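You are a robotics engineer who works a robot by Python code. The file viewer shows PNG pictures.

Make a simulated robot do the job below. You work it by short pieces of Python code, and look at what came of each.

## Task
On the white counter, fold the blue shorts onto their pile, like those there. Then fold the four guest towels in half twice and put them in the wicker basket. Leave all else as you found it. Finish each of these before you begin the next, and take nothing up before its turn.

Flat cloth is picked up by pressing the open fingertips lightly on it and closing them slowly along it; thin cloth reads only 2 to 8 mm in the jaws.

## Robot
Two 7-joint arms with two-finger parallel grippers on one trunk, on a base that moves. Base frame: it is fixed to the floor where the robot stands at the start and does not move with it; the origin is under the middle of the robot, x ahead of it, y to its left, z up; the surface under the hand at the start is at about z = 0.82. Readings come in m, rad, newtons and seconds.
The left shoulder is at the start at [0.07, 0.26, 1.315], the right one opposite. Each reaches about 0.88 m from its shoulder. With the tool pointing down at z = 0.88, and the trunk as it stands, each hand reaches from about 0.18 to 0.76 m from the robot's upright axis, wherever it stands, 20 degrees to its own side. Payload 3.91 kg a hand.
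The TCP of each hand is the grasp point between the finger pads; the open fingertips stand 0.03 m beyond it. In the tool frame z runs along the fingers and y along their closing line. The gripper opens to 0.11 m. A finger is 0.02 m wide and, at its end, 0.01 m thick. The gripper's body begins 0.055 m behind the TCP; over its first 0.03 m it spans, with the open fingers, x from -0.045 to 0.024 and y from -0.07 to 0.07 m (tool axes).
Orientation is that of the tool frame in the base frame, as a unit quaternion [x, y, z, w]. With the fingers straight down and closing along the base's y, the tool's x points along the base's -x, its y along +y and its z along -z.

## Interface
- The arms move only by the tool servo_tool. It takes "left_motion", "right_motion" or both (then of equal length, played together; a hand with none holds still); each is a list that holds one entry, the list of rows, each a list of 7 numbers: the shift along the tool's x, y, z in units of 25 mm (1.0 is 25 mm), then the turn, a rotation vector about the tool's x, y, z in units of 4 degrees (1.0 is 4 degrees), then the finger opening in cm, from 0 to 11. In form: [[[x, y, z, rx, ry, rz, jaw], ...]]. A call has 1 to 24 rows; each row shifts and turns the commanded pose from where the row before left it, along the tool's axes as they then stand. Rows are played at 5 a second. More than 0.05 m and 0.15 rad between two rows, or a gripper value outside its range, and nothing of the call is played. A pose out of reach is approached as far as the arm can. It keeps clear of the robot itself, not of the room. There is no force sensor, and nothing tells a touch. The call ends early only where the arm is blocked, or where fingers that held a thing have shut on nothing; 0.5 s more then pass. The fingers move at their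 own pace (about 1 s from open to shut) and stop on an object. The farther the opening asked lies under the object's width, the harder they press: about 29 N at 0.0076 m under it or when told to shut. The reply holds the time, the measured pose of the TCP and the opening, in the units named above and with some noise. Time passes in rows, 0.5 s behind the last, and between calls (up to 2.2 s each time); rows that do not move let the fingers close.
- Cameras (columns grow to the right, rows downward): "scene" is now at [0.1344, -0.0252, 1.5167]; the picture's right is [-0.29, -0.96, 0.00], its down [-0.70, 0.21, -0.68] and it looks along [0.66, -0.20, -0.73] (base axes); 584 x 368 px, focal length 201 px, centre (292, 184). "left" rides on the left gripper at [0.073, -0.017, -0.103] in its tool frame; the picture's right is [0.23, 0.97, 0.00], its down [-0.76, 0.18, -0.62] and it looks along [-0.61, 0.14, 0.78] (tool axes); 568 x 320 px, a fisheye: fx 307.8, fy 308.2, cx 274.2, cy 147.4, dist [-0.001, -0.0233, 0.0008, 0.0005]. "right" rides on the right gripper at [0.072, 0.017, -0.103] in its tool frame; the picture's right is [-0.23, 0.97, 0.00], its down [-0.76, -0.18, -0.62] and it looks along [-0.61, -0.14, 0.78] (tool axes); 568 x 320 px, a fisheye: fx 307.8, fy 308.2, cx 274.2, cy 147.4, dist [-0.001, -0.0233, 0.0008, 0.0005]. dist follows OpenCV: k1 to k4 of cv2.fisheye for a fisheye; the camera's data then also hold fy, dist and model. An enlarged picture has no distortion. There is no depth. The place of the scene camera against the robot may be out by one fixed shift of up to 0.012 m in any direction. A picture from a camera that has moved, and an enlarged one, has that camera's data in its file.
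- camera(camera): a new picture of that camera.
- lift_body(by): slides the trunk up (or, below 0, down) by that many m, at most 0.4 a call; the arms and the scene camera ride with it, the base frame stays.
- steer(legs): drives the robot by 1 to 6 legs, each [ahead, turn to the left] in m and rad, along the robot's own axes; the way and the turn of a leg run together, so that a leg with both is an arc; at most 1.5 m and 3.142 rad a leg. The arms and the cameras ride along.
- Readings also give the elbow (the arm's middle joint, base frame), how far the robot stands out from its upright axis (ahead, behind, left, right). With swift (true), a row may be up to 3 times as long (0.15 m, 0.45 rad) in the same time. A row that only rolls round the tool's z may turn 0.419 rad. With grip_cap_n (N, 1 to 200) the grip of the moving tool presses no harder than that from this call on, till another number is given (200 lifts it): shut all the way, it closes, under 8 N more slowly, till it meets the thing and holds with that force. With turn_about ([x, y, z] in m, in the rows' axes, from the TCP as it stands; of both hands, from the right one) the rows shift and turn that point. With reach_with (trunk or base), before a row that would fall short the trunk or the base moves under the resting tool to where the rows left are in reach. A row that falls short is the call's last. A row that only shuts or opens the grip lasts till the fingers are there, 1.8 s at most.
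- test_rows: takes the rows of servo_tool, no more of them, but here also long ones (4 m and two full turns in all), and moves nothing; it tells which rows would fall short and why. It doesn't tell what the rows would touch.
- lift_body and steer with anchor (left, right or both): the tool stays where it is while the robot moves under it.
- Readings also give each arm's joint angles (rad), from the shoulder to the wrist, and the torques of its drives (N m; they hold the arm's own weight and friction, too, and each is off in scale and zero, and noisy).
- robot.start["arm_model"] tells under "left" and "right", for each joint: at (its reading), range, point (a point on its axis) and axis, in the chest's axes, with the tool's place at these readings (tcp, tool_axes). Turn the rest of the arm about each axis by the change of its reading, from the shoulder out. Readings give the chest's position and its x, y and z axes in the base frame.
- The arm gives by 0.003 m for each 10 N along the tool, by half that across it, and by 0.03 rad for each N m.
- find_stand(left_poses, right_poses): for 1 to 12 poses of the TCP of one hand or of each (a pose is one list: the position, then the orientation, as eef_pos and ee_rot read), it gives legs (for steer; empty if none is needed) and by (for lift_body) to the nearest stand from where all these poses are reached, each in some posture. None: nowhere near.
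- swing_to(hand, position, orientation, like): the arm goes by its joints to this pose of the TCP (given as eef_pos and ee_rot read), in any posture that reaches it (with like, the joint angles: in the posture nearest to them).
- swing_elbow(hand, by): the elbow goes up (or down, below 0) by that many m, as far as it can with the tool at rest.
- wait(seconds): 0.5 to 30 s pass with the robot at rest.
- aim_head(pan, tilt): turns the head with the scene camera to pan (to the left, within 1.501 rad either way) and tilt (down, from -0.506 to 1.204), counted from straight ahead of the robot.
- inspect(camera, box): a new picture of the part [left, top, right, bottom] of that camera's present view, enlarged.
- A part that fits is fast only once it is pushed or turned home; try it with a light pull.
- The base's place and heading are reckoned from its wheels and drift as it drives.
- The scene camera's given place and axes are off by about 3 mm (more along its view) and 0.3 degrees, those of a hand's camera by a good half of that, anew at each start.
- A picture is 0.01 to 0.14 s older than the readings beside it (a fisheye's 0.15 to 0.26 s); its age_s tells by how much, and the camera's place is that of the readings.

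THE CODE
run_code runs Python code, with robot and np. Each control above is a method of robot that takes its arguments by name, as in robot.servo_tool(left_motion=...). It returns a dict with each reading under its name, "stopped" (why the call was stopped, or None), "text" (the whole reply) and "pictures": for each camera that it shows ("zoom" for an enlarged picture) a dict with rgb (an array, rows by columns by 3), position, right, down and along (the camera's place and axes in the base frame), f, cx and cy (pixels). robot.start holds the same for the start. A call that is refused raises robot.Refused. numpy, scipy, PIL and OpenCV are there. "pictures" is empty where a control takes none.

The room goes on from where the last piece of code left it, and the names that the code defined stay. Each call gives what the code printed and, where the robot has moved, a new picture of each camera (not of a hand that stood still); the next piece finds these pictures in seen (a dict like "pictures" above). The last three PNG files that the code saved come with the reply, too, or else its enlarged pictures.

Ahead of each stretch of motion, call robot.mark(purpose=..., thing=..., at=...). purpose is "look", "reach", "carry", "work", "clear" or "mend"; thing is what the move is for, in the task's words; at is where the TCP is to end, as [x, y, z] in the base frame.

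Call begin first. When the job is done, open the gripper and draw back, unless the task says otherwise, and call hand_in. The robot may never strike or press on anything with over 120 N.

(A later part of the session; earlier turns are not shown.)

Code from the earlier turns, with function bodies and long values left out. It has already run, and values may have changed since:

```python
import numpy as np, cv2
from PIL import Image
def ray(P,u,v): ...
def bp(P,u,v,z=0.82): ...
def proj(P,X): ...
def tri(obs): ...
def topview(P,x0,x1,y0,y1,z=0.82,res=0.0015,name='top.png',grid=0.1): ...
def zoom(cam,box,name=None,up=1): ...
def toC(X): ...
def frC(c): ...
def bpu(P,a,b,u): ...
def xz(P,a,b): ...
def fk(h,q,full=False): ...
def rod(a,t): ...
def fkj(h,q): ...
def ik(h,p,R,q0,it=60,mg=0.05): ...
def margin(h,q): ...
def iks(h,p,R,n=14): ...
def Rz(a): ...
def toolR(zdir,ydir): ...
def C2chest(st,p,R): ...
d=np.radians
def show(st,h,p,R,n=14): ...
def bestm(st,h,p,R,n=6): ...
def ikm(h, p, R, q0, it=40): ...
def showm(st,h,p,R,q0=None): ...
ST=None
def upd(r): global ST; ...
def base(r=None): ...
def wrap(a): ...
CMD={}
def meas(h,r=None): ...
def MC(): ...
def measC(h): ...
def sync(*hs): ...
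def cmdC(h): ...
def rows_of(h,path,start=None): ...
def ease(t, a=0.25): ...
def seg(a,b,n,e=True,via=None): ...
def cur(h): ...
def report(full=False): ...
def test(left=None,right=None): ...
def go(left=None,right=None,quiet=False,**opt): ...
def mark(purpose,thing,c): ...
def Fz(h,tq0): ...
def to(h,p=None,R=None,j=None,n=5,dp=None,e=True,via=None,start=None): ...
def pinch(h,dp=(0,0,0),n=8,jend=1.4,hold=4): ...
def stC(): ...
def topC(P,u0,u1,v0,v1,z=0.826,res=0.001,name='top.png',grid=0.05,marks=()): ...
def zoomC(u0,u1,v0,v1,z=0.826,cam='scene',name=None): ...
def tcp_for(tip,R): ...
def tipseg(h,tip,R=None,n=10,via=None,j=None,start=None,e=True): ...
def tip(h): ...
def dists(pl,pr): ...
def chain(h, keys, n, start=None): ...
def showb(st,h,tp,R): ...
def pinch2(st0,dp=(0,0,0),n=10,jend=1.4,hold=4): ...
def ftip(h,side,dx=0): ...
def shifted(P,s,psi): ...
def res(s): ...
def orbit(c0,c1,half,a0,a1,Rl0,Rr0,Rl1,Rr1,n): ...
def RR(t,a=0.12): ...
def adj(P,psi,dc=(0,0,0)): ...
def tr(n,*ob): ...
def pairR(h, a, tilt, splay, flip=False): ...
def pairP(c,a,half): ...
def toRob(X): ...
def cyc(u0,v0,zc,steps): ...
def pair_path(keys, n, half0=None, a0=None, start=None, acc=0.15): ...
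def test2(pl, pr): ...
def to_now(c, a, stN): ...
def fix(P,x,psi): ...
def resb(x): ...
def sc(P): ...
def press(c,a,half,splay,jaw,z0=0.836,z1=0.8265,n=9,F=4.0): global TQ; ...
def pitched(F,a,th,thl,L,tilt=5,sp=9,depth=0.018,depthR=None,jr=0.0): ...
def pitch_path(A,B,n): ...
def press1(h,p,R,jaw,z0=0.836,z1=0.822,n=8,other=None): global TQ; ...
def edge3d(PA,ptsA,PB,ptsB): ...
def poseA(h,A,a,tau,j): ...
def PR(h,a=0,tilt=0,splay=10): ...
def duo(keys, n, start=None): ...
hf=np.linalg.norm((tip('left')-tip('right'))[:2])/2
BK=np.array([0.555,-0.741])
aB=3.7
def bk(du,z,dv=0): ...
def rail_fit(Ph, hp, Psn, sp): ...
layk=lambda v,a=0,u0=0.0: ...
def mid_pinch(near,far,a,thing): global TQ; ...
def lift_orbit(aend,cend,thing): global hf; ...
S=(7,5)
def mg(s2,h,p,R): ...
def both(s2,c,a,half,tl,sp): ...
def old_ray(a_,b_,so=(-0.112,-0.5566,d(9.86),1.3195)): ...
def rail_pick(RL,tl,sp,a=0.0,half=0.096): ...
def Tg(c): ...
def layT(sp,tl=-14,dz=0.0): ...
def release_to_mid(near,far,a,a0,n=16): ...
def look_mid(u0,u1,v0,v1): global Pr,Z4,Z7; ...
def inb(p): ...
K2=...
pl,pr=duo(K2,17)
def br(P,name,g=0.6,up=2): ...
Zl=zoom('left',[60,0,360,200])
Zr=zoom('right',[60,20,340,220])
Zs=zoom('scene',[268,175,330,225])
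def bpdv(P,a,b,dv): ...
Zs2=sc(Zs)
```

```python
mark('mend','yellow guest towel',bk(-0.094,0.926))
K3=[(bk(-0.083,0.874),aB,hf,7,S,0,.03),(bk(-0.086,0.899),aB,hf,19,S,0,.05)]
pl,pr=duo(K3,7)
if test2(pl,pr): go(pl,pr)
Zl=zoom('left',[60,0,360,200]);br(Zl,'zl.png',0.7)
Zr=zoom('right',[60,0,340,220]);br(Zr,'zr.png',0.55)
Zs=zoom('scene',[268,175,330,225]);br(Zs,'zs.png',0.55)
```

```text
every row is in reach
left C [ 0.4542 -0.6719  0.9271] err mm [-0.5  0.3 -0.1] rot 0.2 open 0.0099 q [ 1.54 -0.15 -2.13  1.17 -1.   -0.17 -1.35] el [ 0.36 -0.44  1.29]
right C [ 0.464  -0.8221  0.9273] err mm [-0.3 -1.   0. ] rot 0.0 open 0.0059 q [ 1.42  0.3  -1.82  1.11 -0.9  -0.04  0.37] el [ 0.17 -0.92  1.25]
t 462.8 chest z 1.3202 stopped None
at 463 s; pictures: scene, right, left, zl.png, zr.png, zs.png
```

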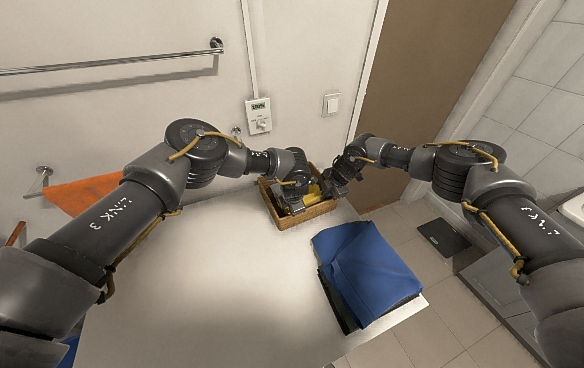

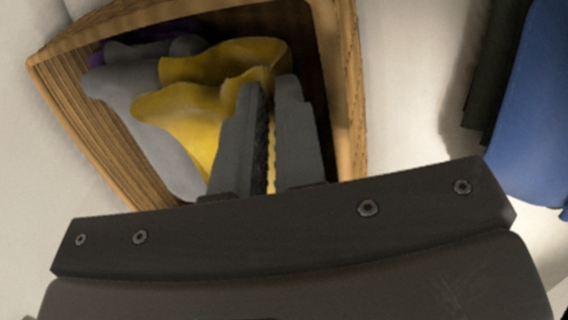

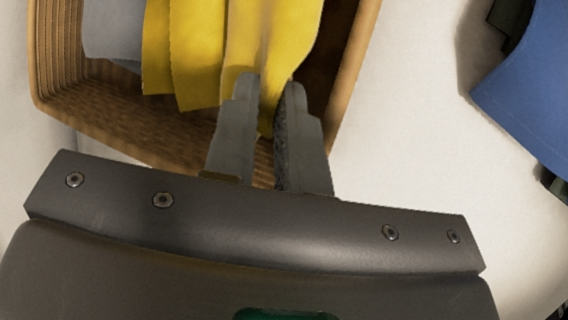

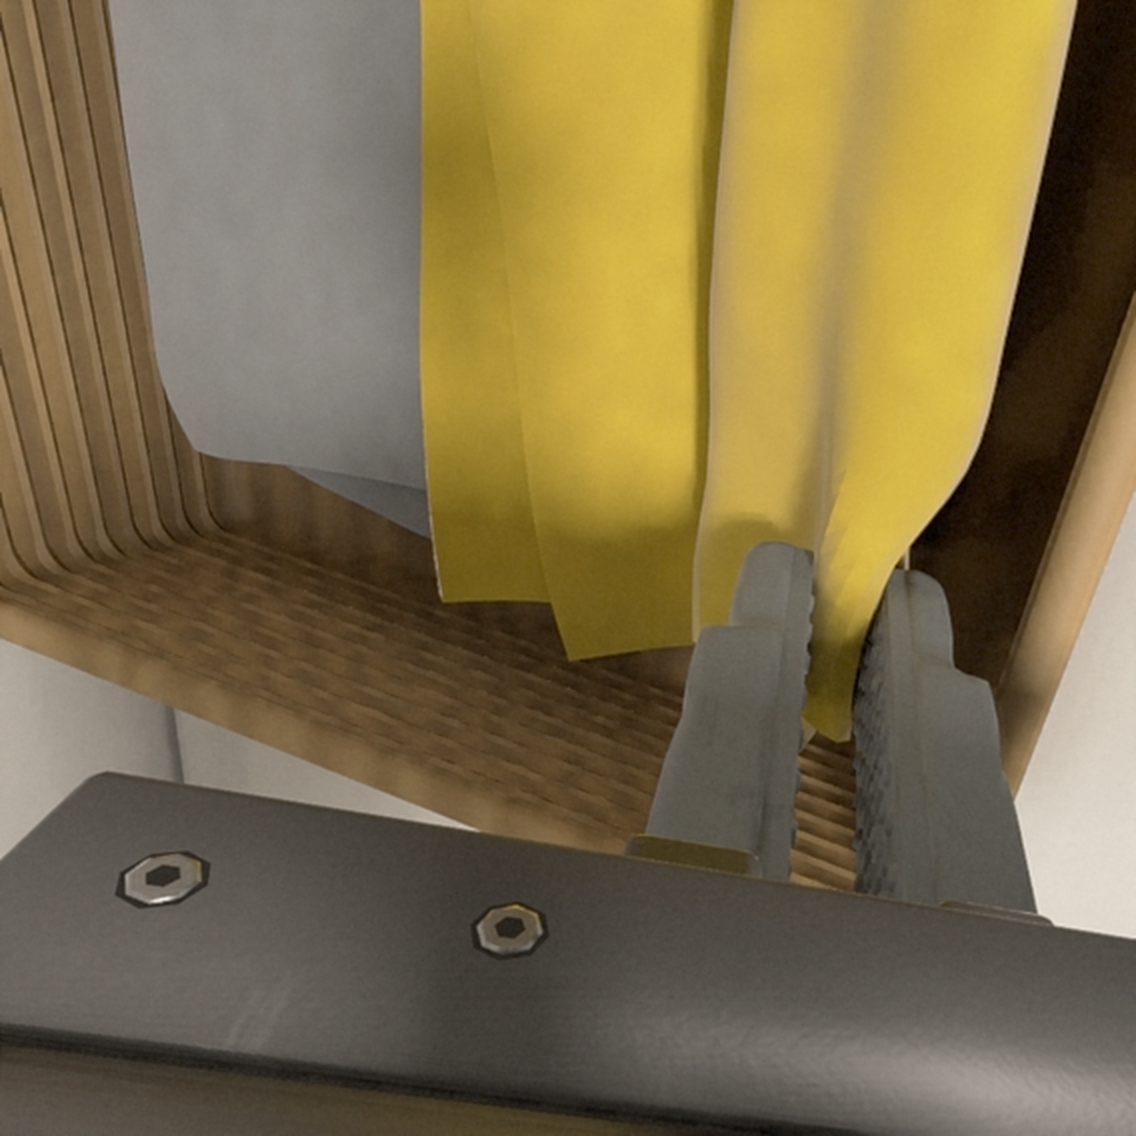

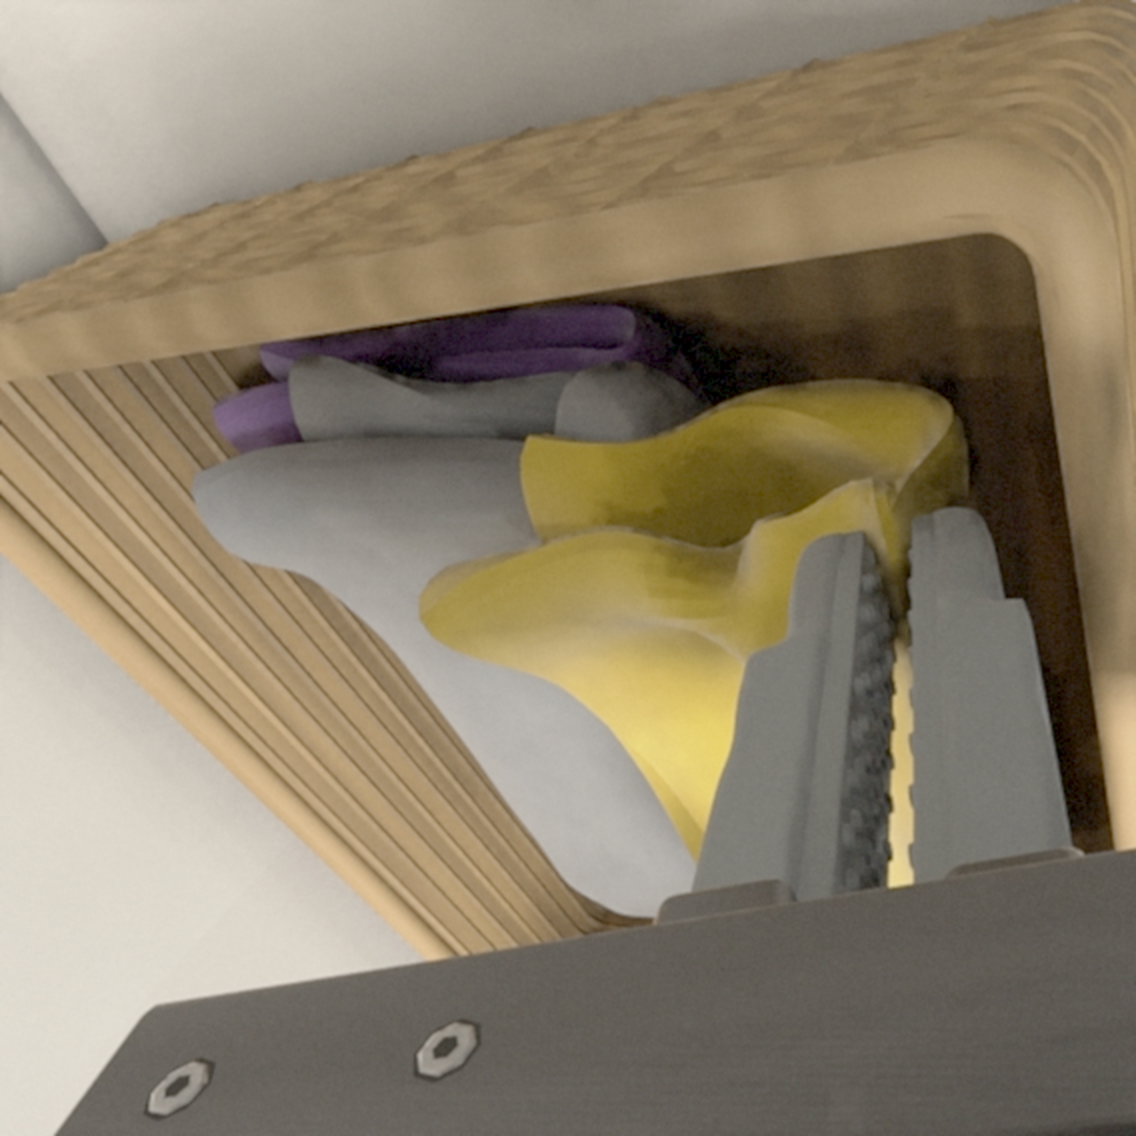

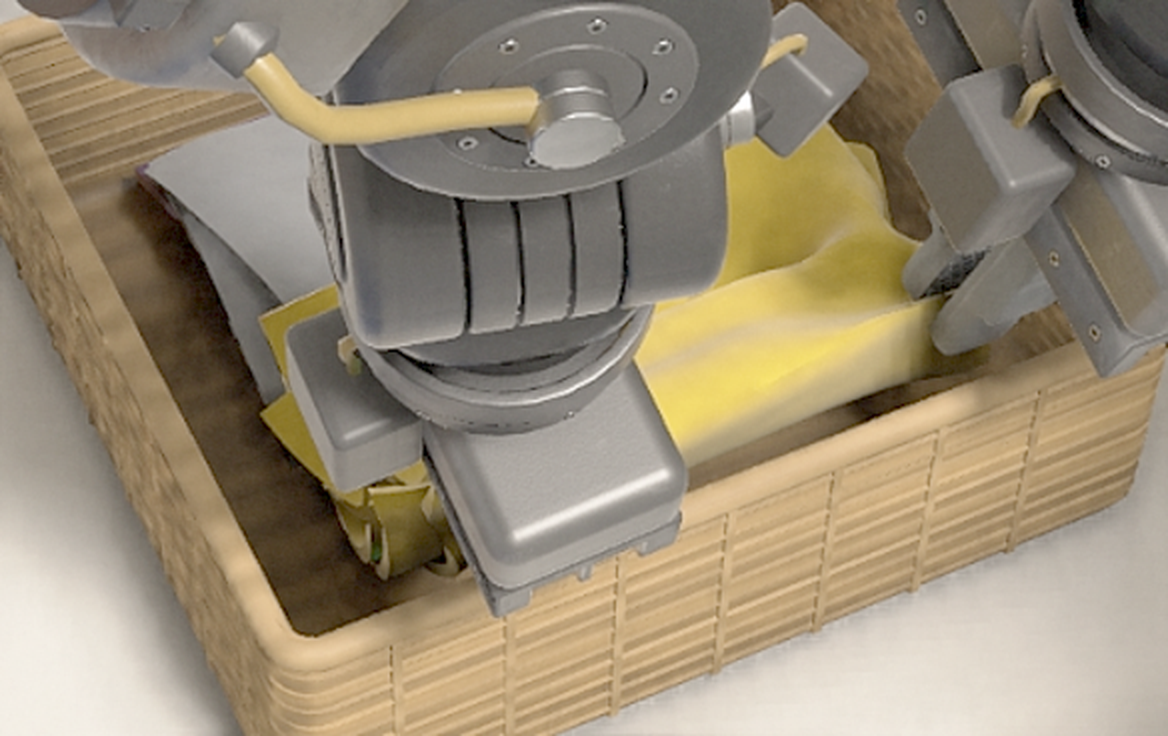

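```python
Zs4=zoom('scene',[278,200,300,220]);br(Zs4,'zs.png',0.55)
print('camL',inb(toC(Zl['position'])),'camR',inb(toC(Zr['position'])))
Zs2=sc(Zs)
print(inb(tr('c1',(Zs2,260,318),(Zl,441,601))))
print(inb(tr('c2',(Zs2,261,414),(Zl,568,659))))
print(inb(tr('c1b',(Zs2,261,414),(Zl,441,601))))
for n,a,b in [('c1',441,601),('c2',568,659),('ridge end',695,640),('fold',840,740)]:
    print(n,[bpdv(Zl,a,b,dv) for dv in (0.08,0.09,0.10)])
for n,a,b in [('loop1',383,578),('loop2',450,575),('top',370,488),('top2',425,488),('cA',260,318),('cB',261,414)]:
    print(n,[bpdv(Zs2,a,b,dv) for dv in (0.08,0.09,0.10)])
```

```text
camL [-0.117  0.015  1.037] camR [-0.143 -0.157  1.012]
c1 [ 0.5422 -0.6441  0.893 ] [(-2.2, -5.8), (9.6, 0.6)]
[-0.006  0.097  0.893]
c2 [ 0.5205 -0.6355  0.8796] [(-3.4, -6.1), (9.4, -0.6)]
[-0.028  0.107  0.88 ]
c1b [ 0.5388 -0.6385  0.8764] [(-8.6, -27.5), (41.1, 4.3)]
[-0.01   0.103  0.876]
c1 [array([-0.028,  0.08 ,  0.925]), array([-0.014,  0.09 ,  0.908]), array([-0.   ,  0.1  ,  0.891])]
c2 [array([-0.052,  0.08 ,  0.929]), array([-0.042,  0.09 ,  0.912]), array([-0.032,  0.1  ,  0.895])]
ridge end [array([-0.064,  0.08 ,  0.909]), array([-0.055,  0.09 ,  0.889]), array([-0.047,  0.1  ,  0.869])]
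fold [array([-0.094,  0.08 ,  0.924]), array([-0.091,  0.09 ,  0.907]), array([-0.088,  0.1  ,  0.889])]
loop1 [array([-0.05 ,  0.08 ,  0.807]), array([-0.074,  0.09 ,  0.844]), array([-0.098,  0.1  ,  0.881])]
loop2 [array([-0.097,  0.08 ,  0.869]), array([-0.118,  0.09 ,  0.903]), array([-0.14 ,  0.1  ,  0.937])]
top [array([-0.043,  0.08 ,  0.842]), array([-0.067,  0.09 ,  0.877]), array([-0.092,  0.1  ,  0.913])]
top2 [array([-0.081,  0.08 ,  0.889]), array([-0.104,  0.09 ,  0.922]), array([-0.126,  0.1  ,  0.955])]
cA [array([0.041, 0.08 , 0.828]), array([0.012, 0.09 , 0.864]), array([-0.017,  0.1  ,  0.9  ])]
cB [array([0.048, 0.08 , 0.773]), array([0.018, 0.09 , 0.812]), array([-0.011,  0.1  ,  0.851])]
at 463 s; pictures: zs.png
```

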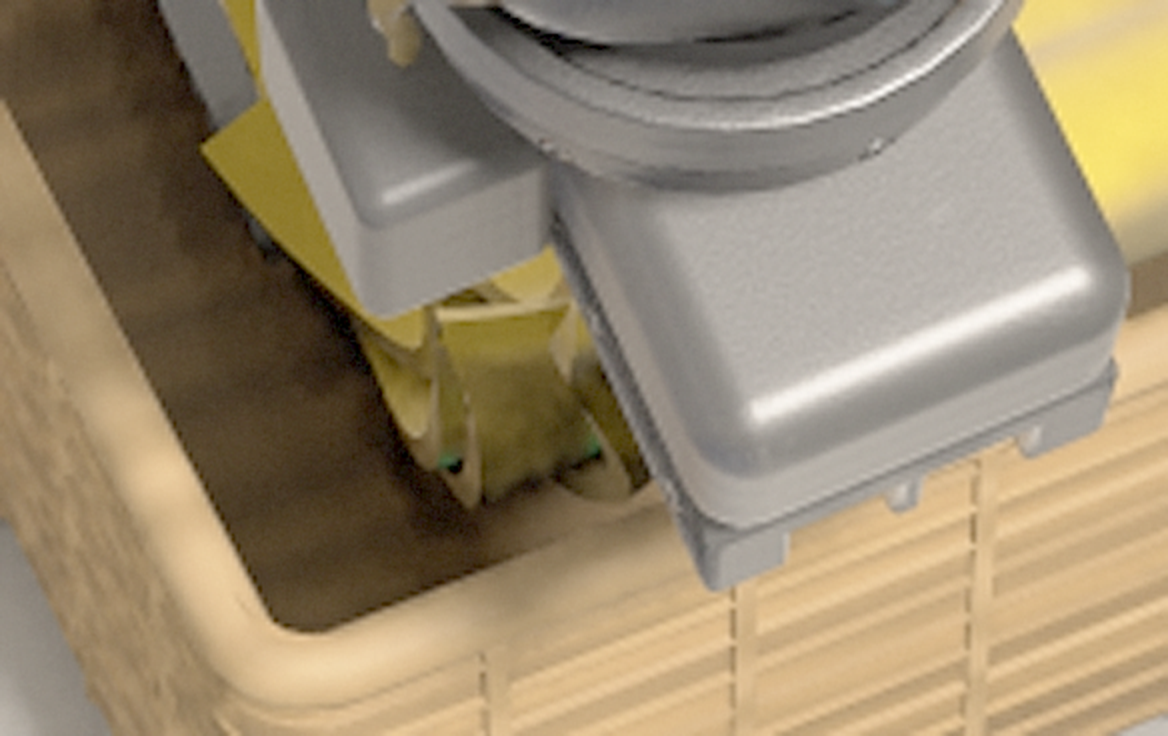

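```python
mark('mend','yellow guest towel',bk(0.035,1.03))
K4=[(bk(-0.072,0.955),aB,hf,22,S,0,.055),(bk(-0.035,1.003),aB+1,hf,25,S,0,.06),(bk(0.015,1.012),aB+3,hf,28,S,0,.05),(bk(0.048,1.002),aB+4,hf,30,S,0,.04)]
print([round(both(stC(),*k[:5]),2) for k in K4])
pl,pr=duo(K4,14)
if test2(pl,pr): go(pl,pr)
Zs=zoomC(0.40,0.70,-0.90,-0.58,z=0.92,name='zs.png')
for c in ['left','right']:
    P=robot.camera(camera=c)['pictures'][c]
    im=Image.fromarray(P['rgb']);im.resize((im.width*2,im.height*2),Image.LANCZOS).save(c+'_n.png');globals()['P_'+c]=P
```

```text
[np.float64(0.29), np.float64(0.3), np.float64(0.29), np.float64(0.28)]
every row is in reach
left C [ 0.5765 -0.6654  1.0276] err mm [-1.6  0.1 -0.2] rot 0.3 open 0.0099 q [ 1.65 -0.16 -2.12  0.88 -1.06 -0.13 -1.56] el [ 0.36 -0.44  1.33]
right C [ 0.5968 -0.8141  1.0274] err mm [-1.3 -0.8 -0.5] rot 0.3 open 0.0059 q [ 1.51 -0.1  -2.06  0.3  -0.76  0.48  0.2 ] el [ 0.23 -0.79  1.28]
t 466.1 chest z 1.32 stopped None
at 467 s; pictures: scene, right, left, zs.png, left_n.png, right_n.png
```

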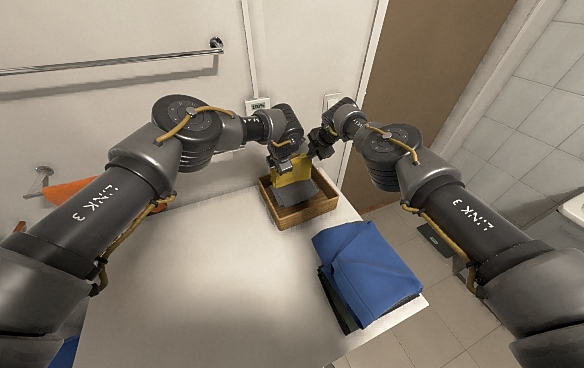

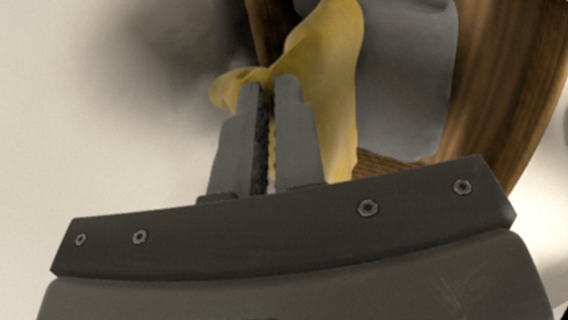

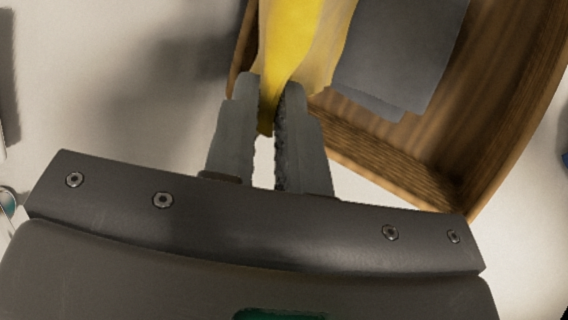

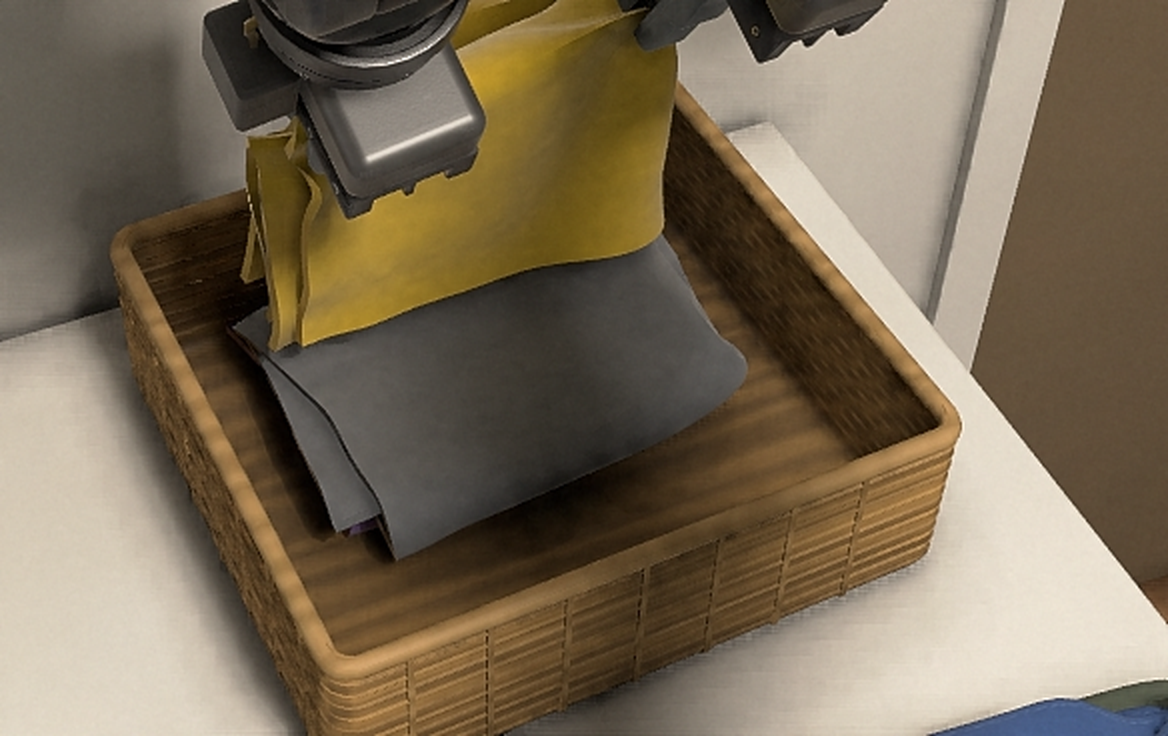

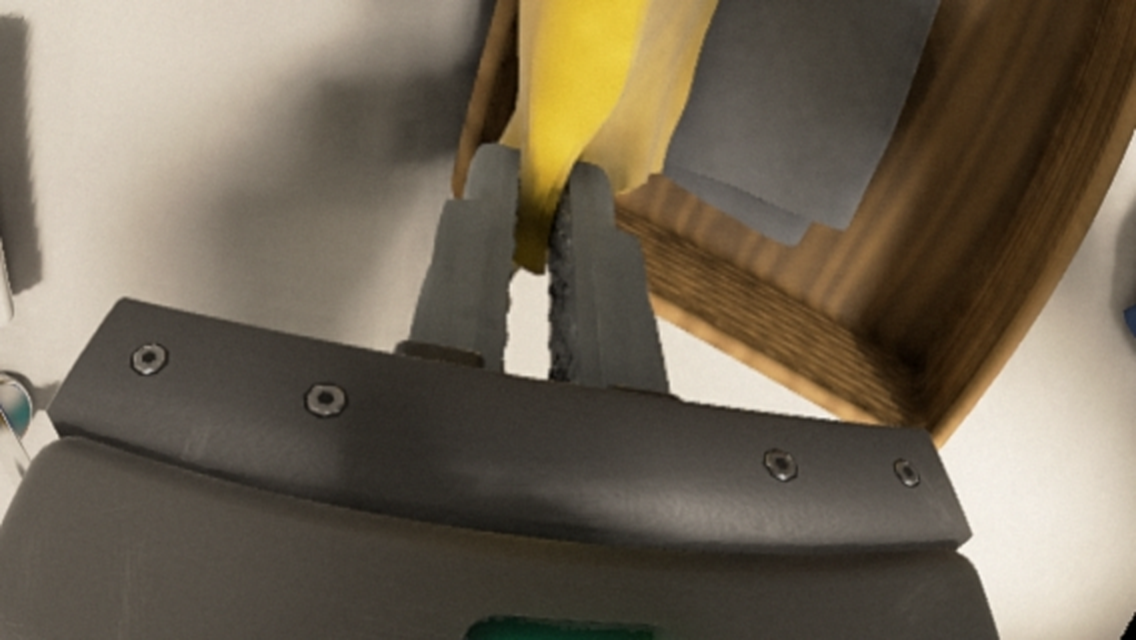

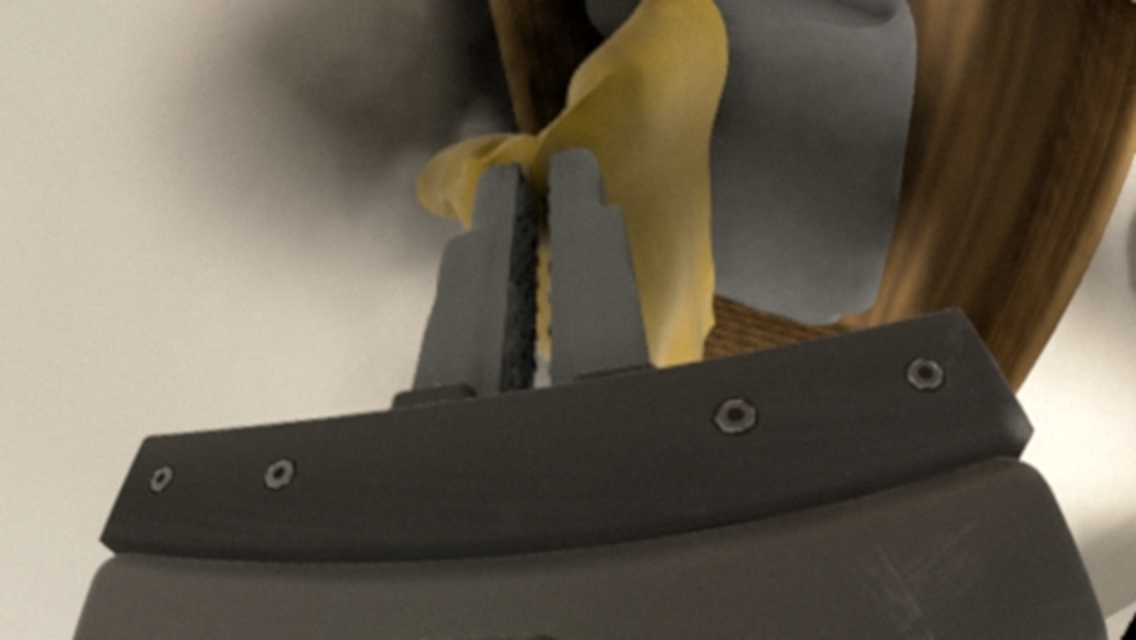

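```python
Zs2=sc(Zs)
print(inb(tr('near L',(Zs2,303,345),(P_left,660,174))))
print(inb(tr('grey front L',(Zs2,400,558),(P_left,846,229))))
print(inb(tr('grey front L2',(Zs2,335,531),(P_left,795,245))))
Zr=zoom('right',[260,0,520,130]);br(Zr,'zr.png',0.7)
print(inb(tip('left')),inb(tip('right')))
for z in (0.87,0.88,0.89):
    print(z,[inb(toC(bp(Zs2,a/2,b/2,z)))[:2] for a,b in [(235,325),(660,240),(745,370),(560,490)]])
Zs5=zoom('scene',[265,165,330,215]);br(Zs5,'zs.png',0.6)
```

```text
near L [ 0.5876 -0.6522  0.8923] [(-4.7, -2.5), (4.8, -2.0)]
[0.038 0.086 0.892]
grey front L [ 0.5054 -0.6614  0.8429] [(-6.5, -1.5), (4.8, -2.7)]
[-0.044  0.083  0.843]
grey front L2 [ 0.5233 -0.6416  0.8488] [(-4.7, -1.6), (3.7, -1.9)]
[-0.025  0.101  0.849]
[0.042 0.071 1.002] [ 0.052 -0.072  1.002]
0.87 [array([0.077, 0.099]), array([ 0.044, -0.091]), array([-0.04 , -0.085]), array([-0.063,  0.015])]
0.88 [array([0.068, 0.102]), array([ 0.035, -0.086]), array([-0.047, -0.08 ]), array([-0.07 ,  0.019])]
0.89 [array([0.059, 0.105]), array([ 0.027, -0.08 ]), array([-0.054, -0.074]), array([-0.077,  0.022])]
at 467 s; pictures: zr.png, zs.png
```

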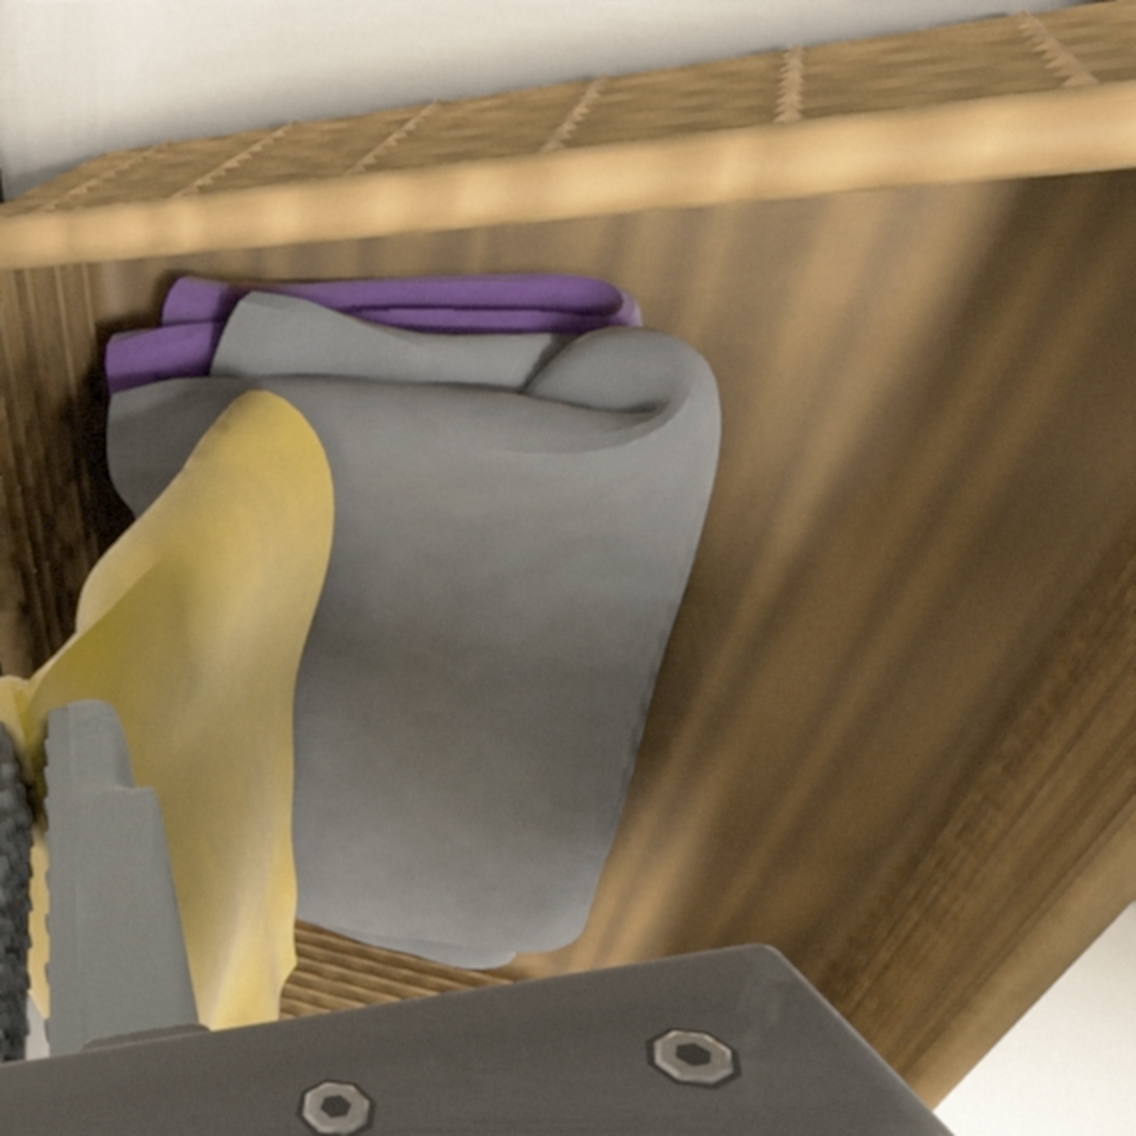

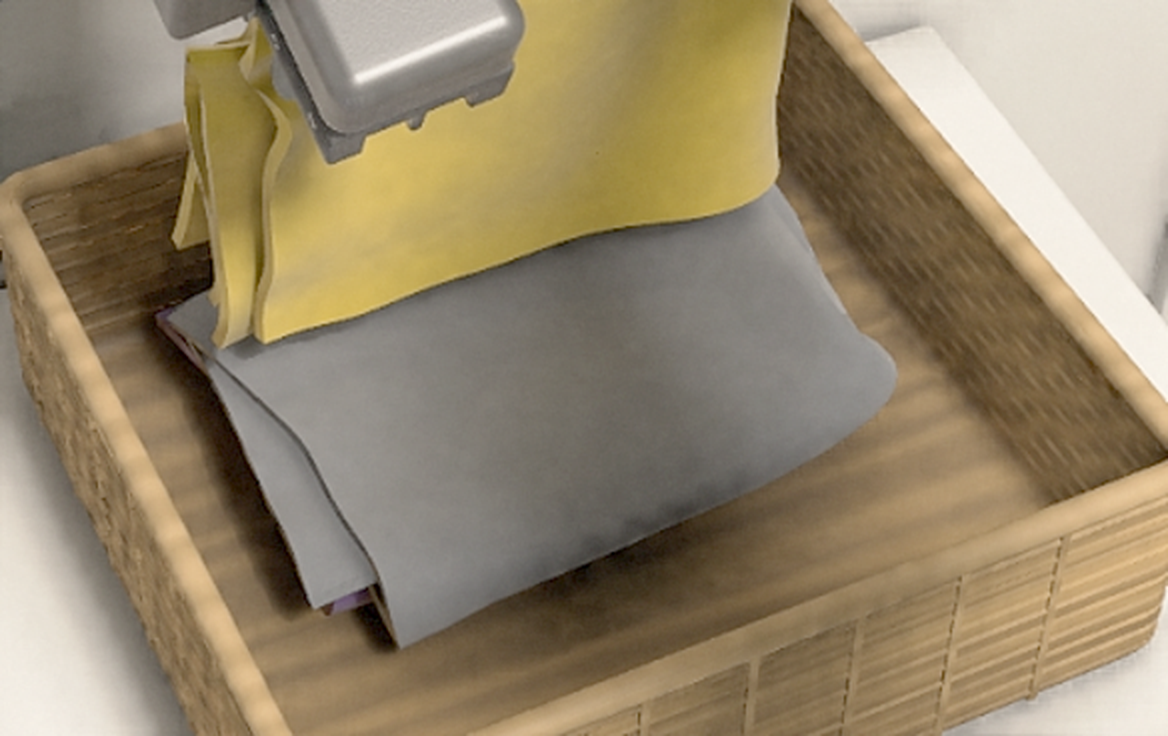

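```python
mark('carry','yellow guest towel',bk(-0.088,0.917))
K5=[(bk(0.034,0.984),aB+4,hf,29,S,0,.03),(bk(0.012,0.976),aB+3.5,hf,28,S,0,.028),(bk(-0.025,0.963),aB+2.5,hf,26,S,0,.04),(bk(-0.056,0.94),aB+1.5,hf,23,S,0,.04),(bk(-0.073,0.913),aB+0.5,hf,20,S,0,.033),(bk(-0.079,0.889),aB,hf,17,S,0,.027)]
pl,pr=duo(K5,15)
if test2(pl,pr): go(pl,pr)
Zl=zoom('left',[60,0,360,200]);br(Zl,'zl.png',0.7)
Zr=zoom('right',[60,0,340,220]);br(Zr,'zr.png',0.55)
Zs=zoom('scene',[268,175,330,225]);br(Zs,'zs.png',0.55)
```

```text
every row is in reach
left C [ 0.4615 -0.6713  0.9177] err mm [-1.1  0.5  0.2] rot 0.3 open 0.0099 q [ 1.48 -0.13 -2.06  1.09 -1.03 -0.17 -1.45] el [ 0.37 -0.44  1.27]
right C [ 0.4721 -0.8208  0.9168] err mm [-0.1 -0.3 -0.8] rot 0.4 open 0.0059 q [ 1.38  0.24 -1.77  0.97 -0.95 -0.03  0.29] el [ 0.18 -0.9   1.24]
t 470.9 chest z 1.32 stopped None
at 471 s; pictures: scene, right, left, zl.png, zr.png, zs.png
```

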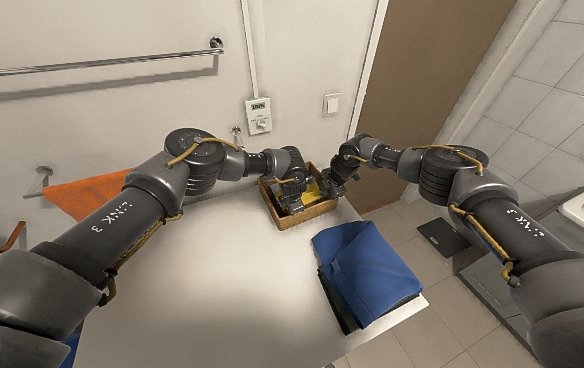

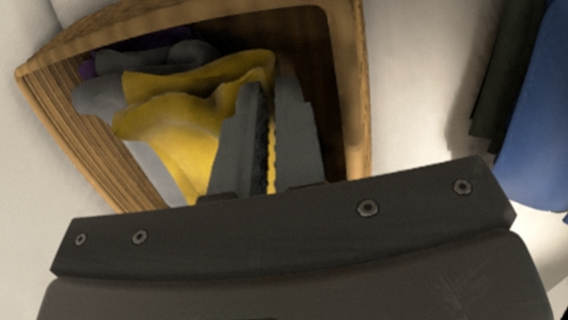

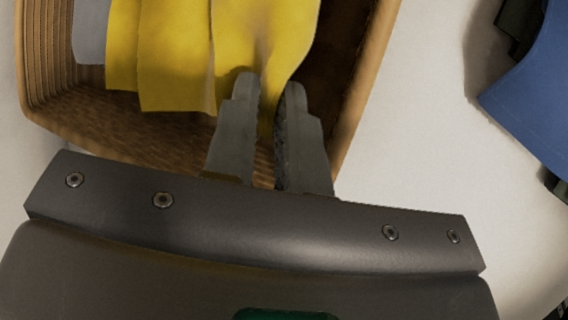

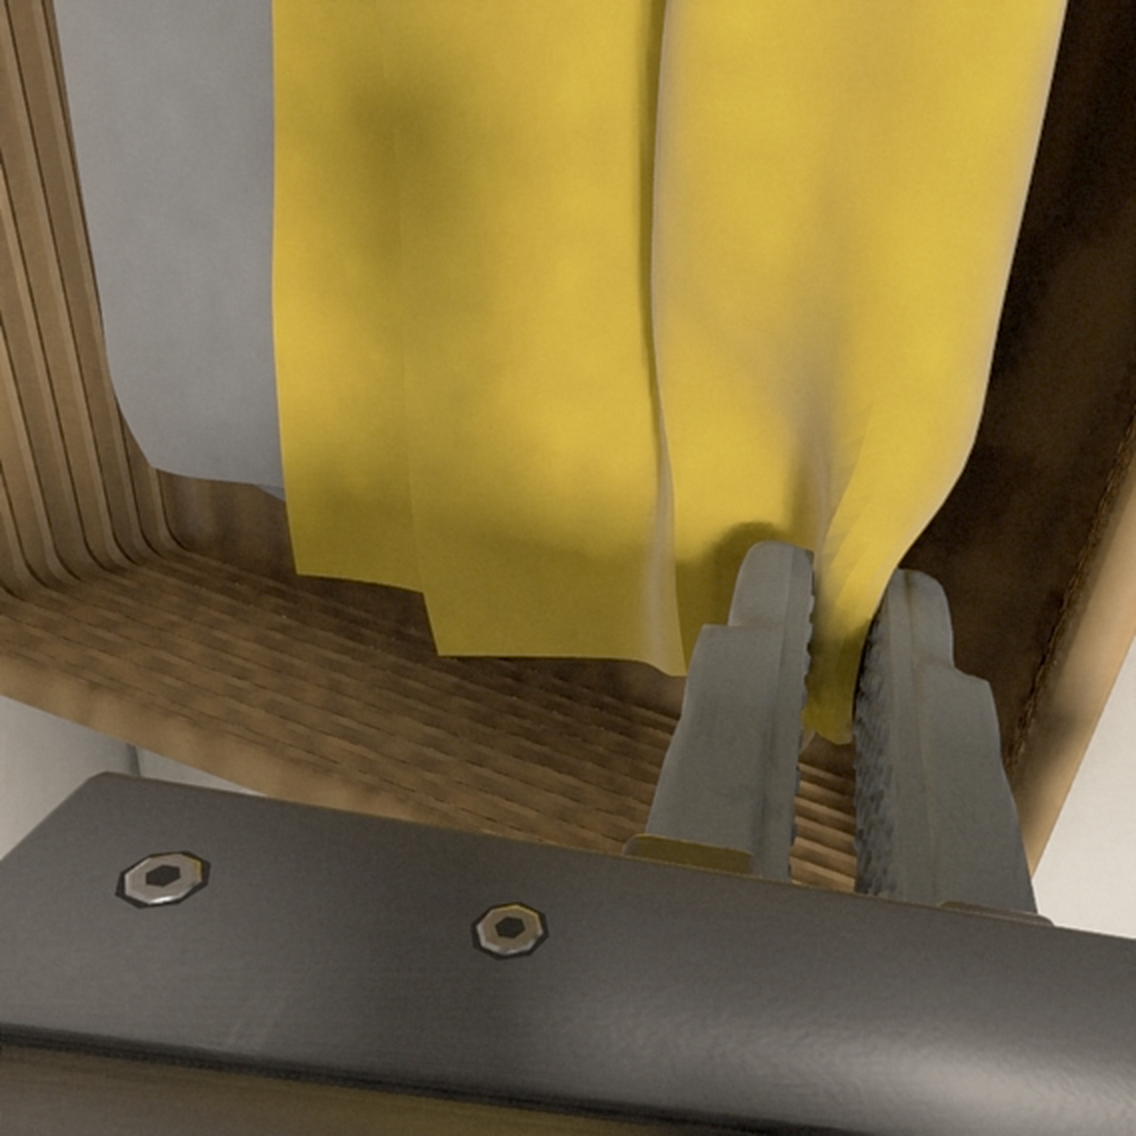

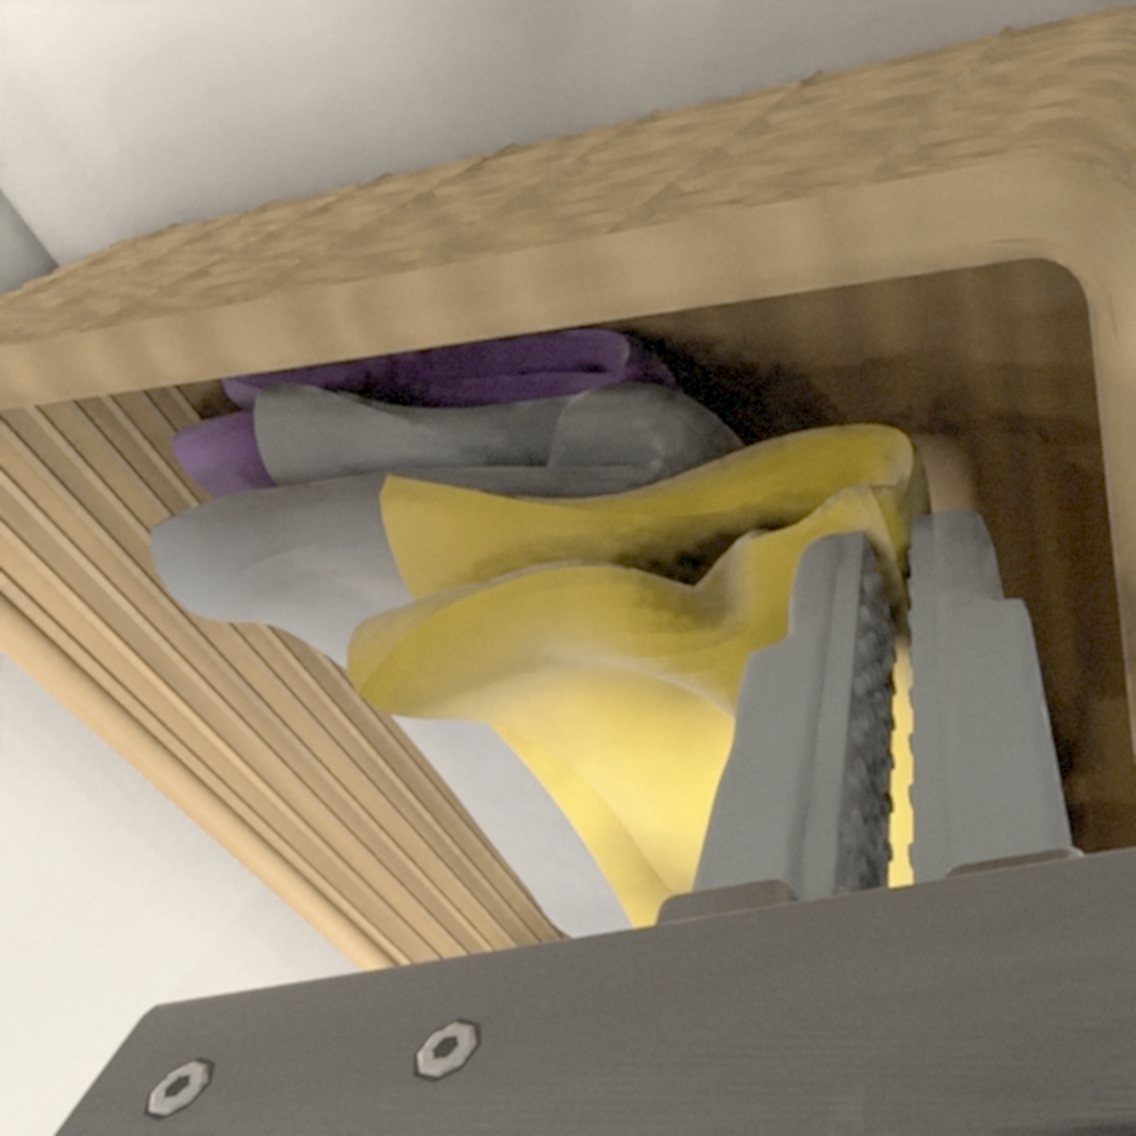

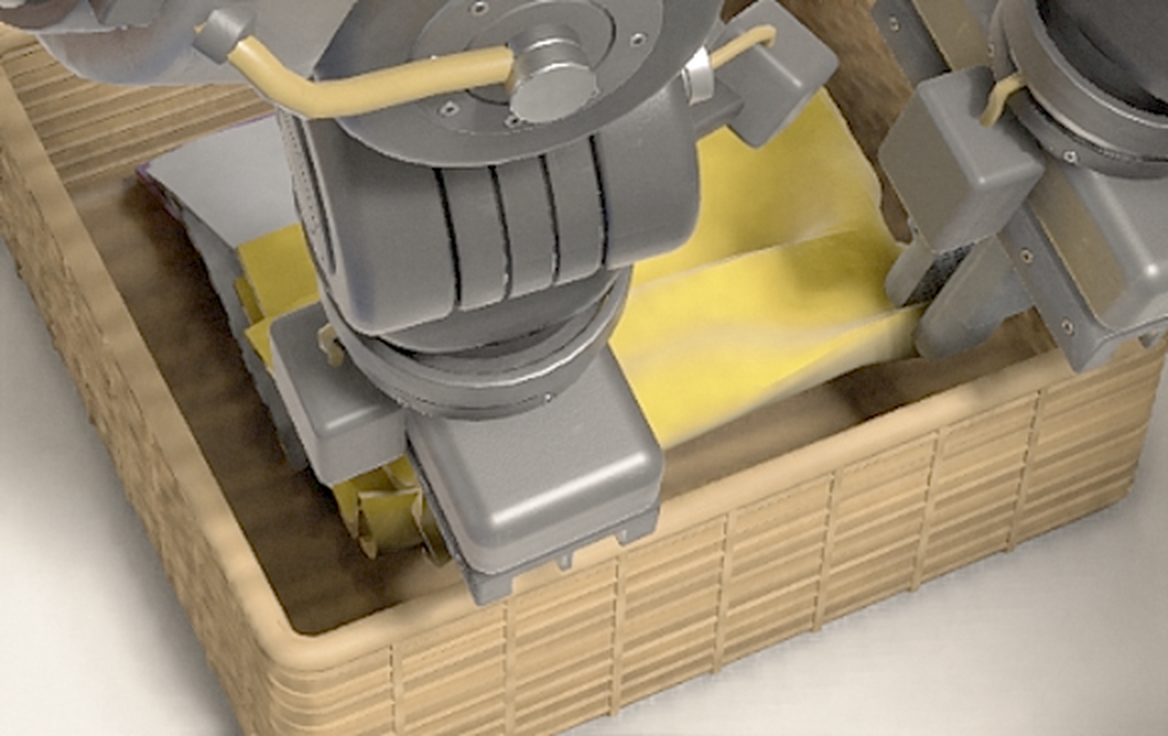

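```python
s=stC();cR=[s[0]+0.53*np.cos(s[2]+d(3)),s[1]+0.53*np.sin(s[2]+d(3)),1.08]
mark('clear','yellow guest towel',np.array(cR)+[0,0,0.03])
c=[cur('left'),cur('right')]
ol=[(c[0][0],c[0][1],2.3)]*3;orr=[(c[1][0],c[1][1],2.2)]*3
K6=[(bk(-0.081,0.915),aB,hf,17,S,2.5,.06),(bk(-0.092,0.975),aB,hf,17,S,3.2,.07),(cR,-16,0.088,20,(2,8),4.5,.21)]
pl,pr=duo(K6,15,start=[ol[-1],orr[-1]])
if test2(pl,pr):
    go(ol,orr,quiet=True);go(pl,pr)
Zs=zoomC(0.40,0.70,-0.90,-0.58,z=0.88);br(Zs,'zs.png',0.7)
Zr=zoom('right',[0,0,300,170]);br(Zr,'zr.png',0.7)
```

```text
every row is in reach
left C [ 0.4057 -0.5252  1.1081] err mm [-1.4  0.2 -0.1] rot 0.1 open 0.0448 q [ 1.95  0.27 -1.95  2.06 -1.23 -0.15 -1.29] el [ 0.4  -0.29  1.45]
right C [ 0.3569 -0.7008  1.1072] err mm [-0.3 -1.2 -0.7] rot 0.2 open 0.0439 q [ 1.82  0.29 -1.78  1.94 -1.21 -0.18  1.52] el [ 0.17 -0.92  1.4 ]
t 475.4 chest z 1.3188 stopped None
at 475 s; pictures: scene, right, left, zs.png, zr.png
```

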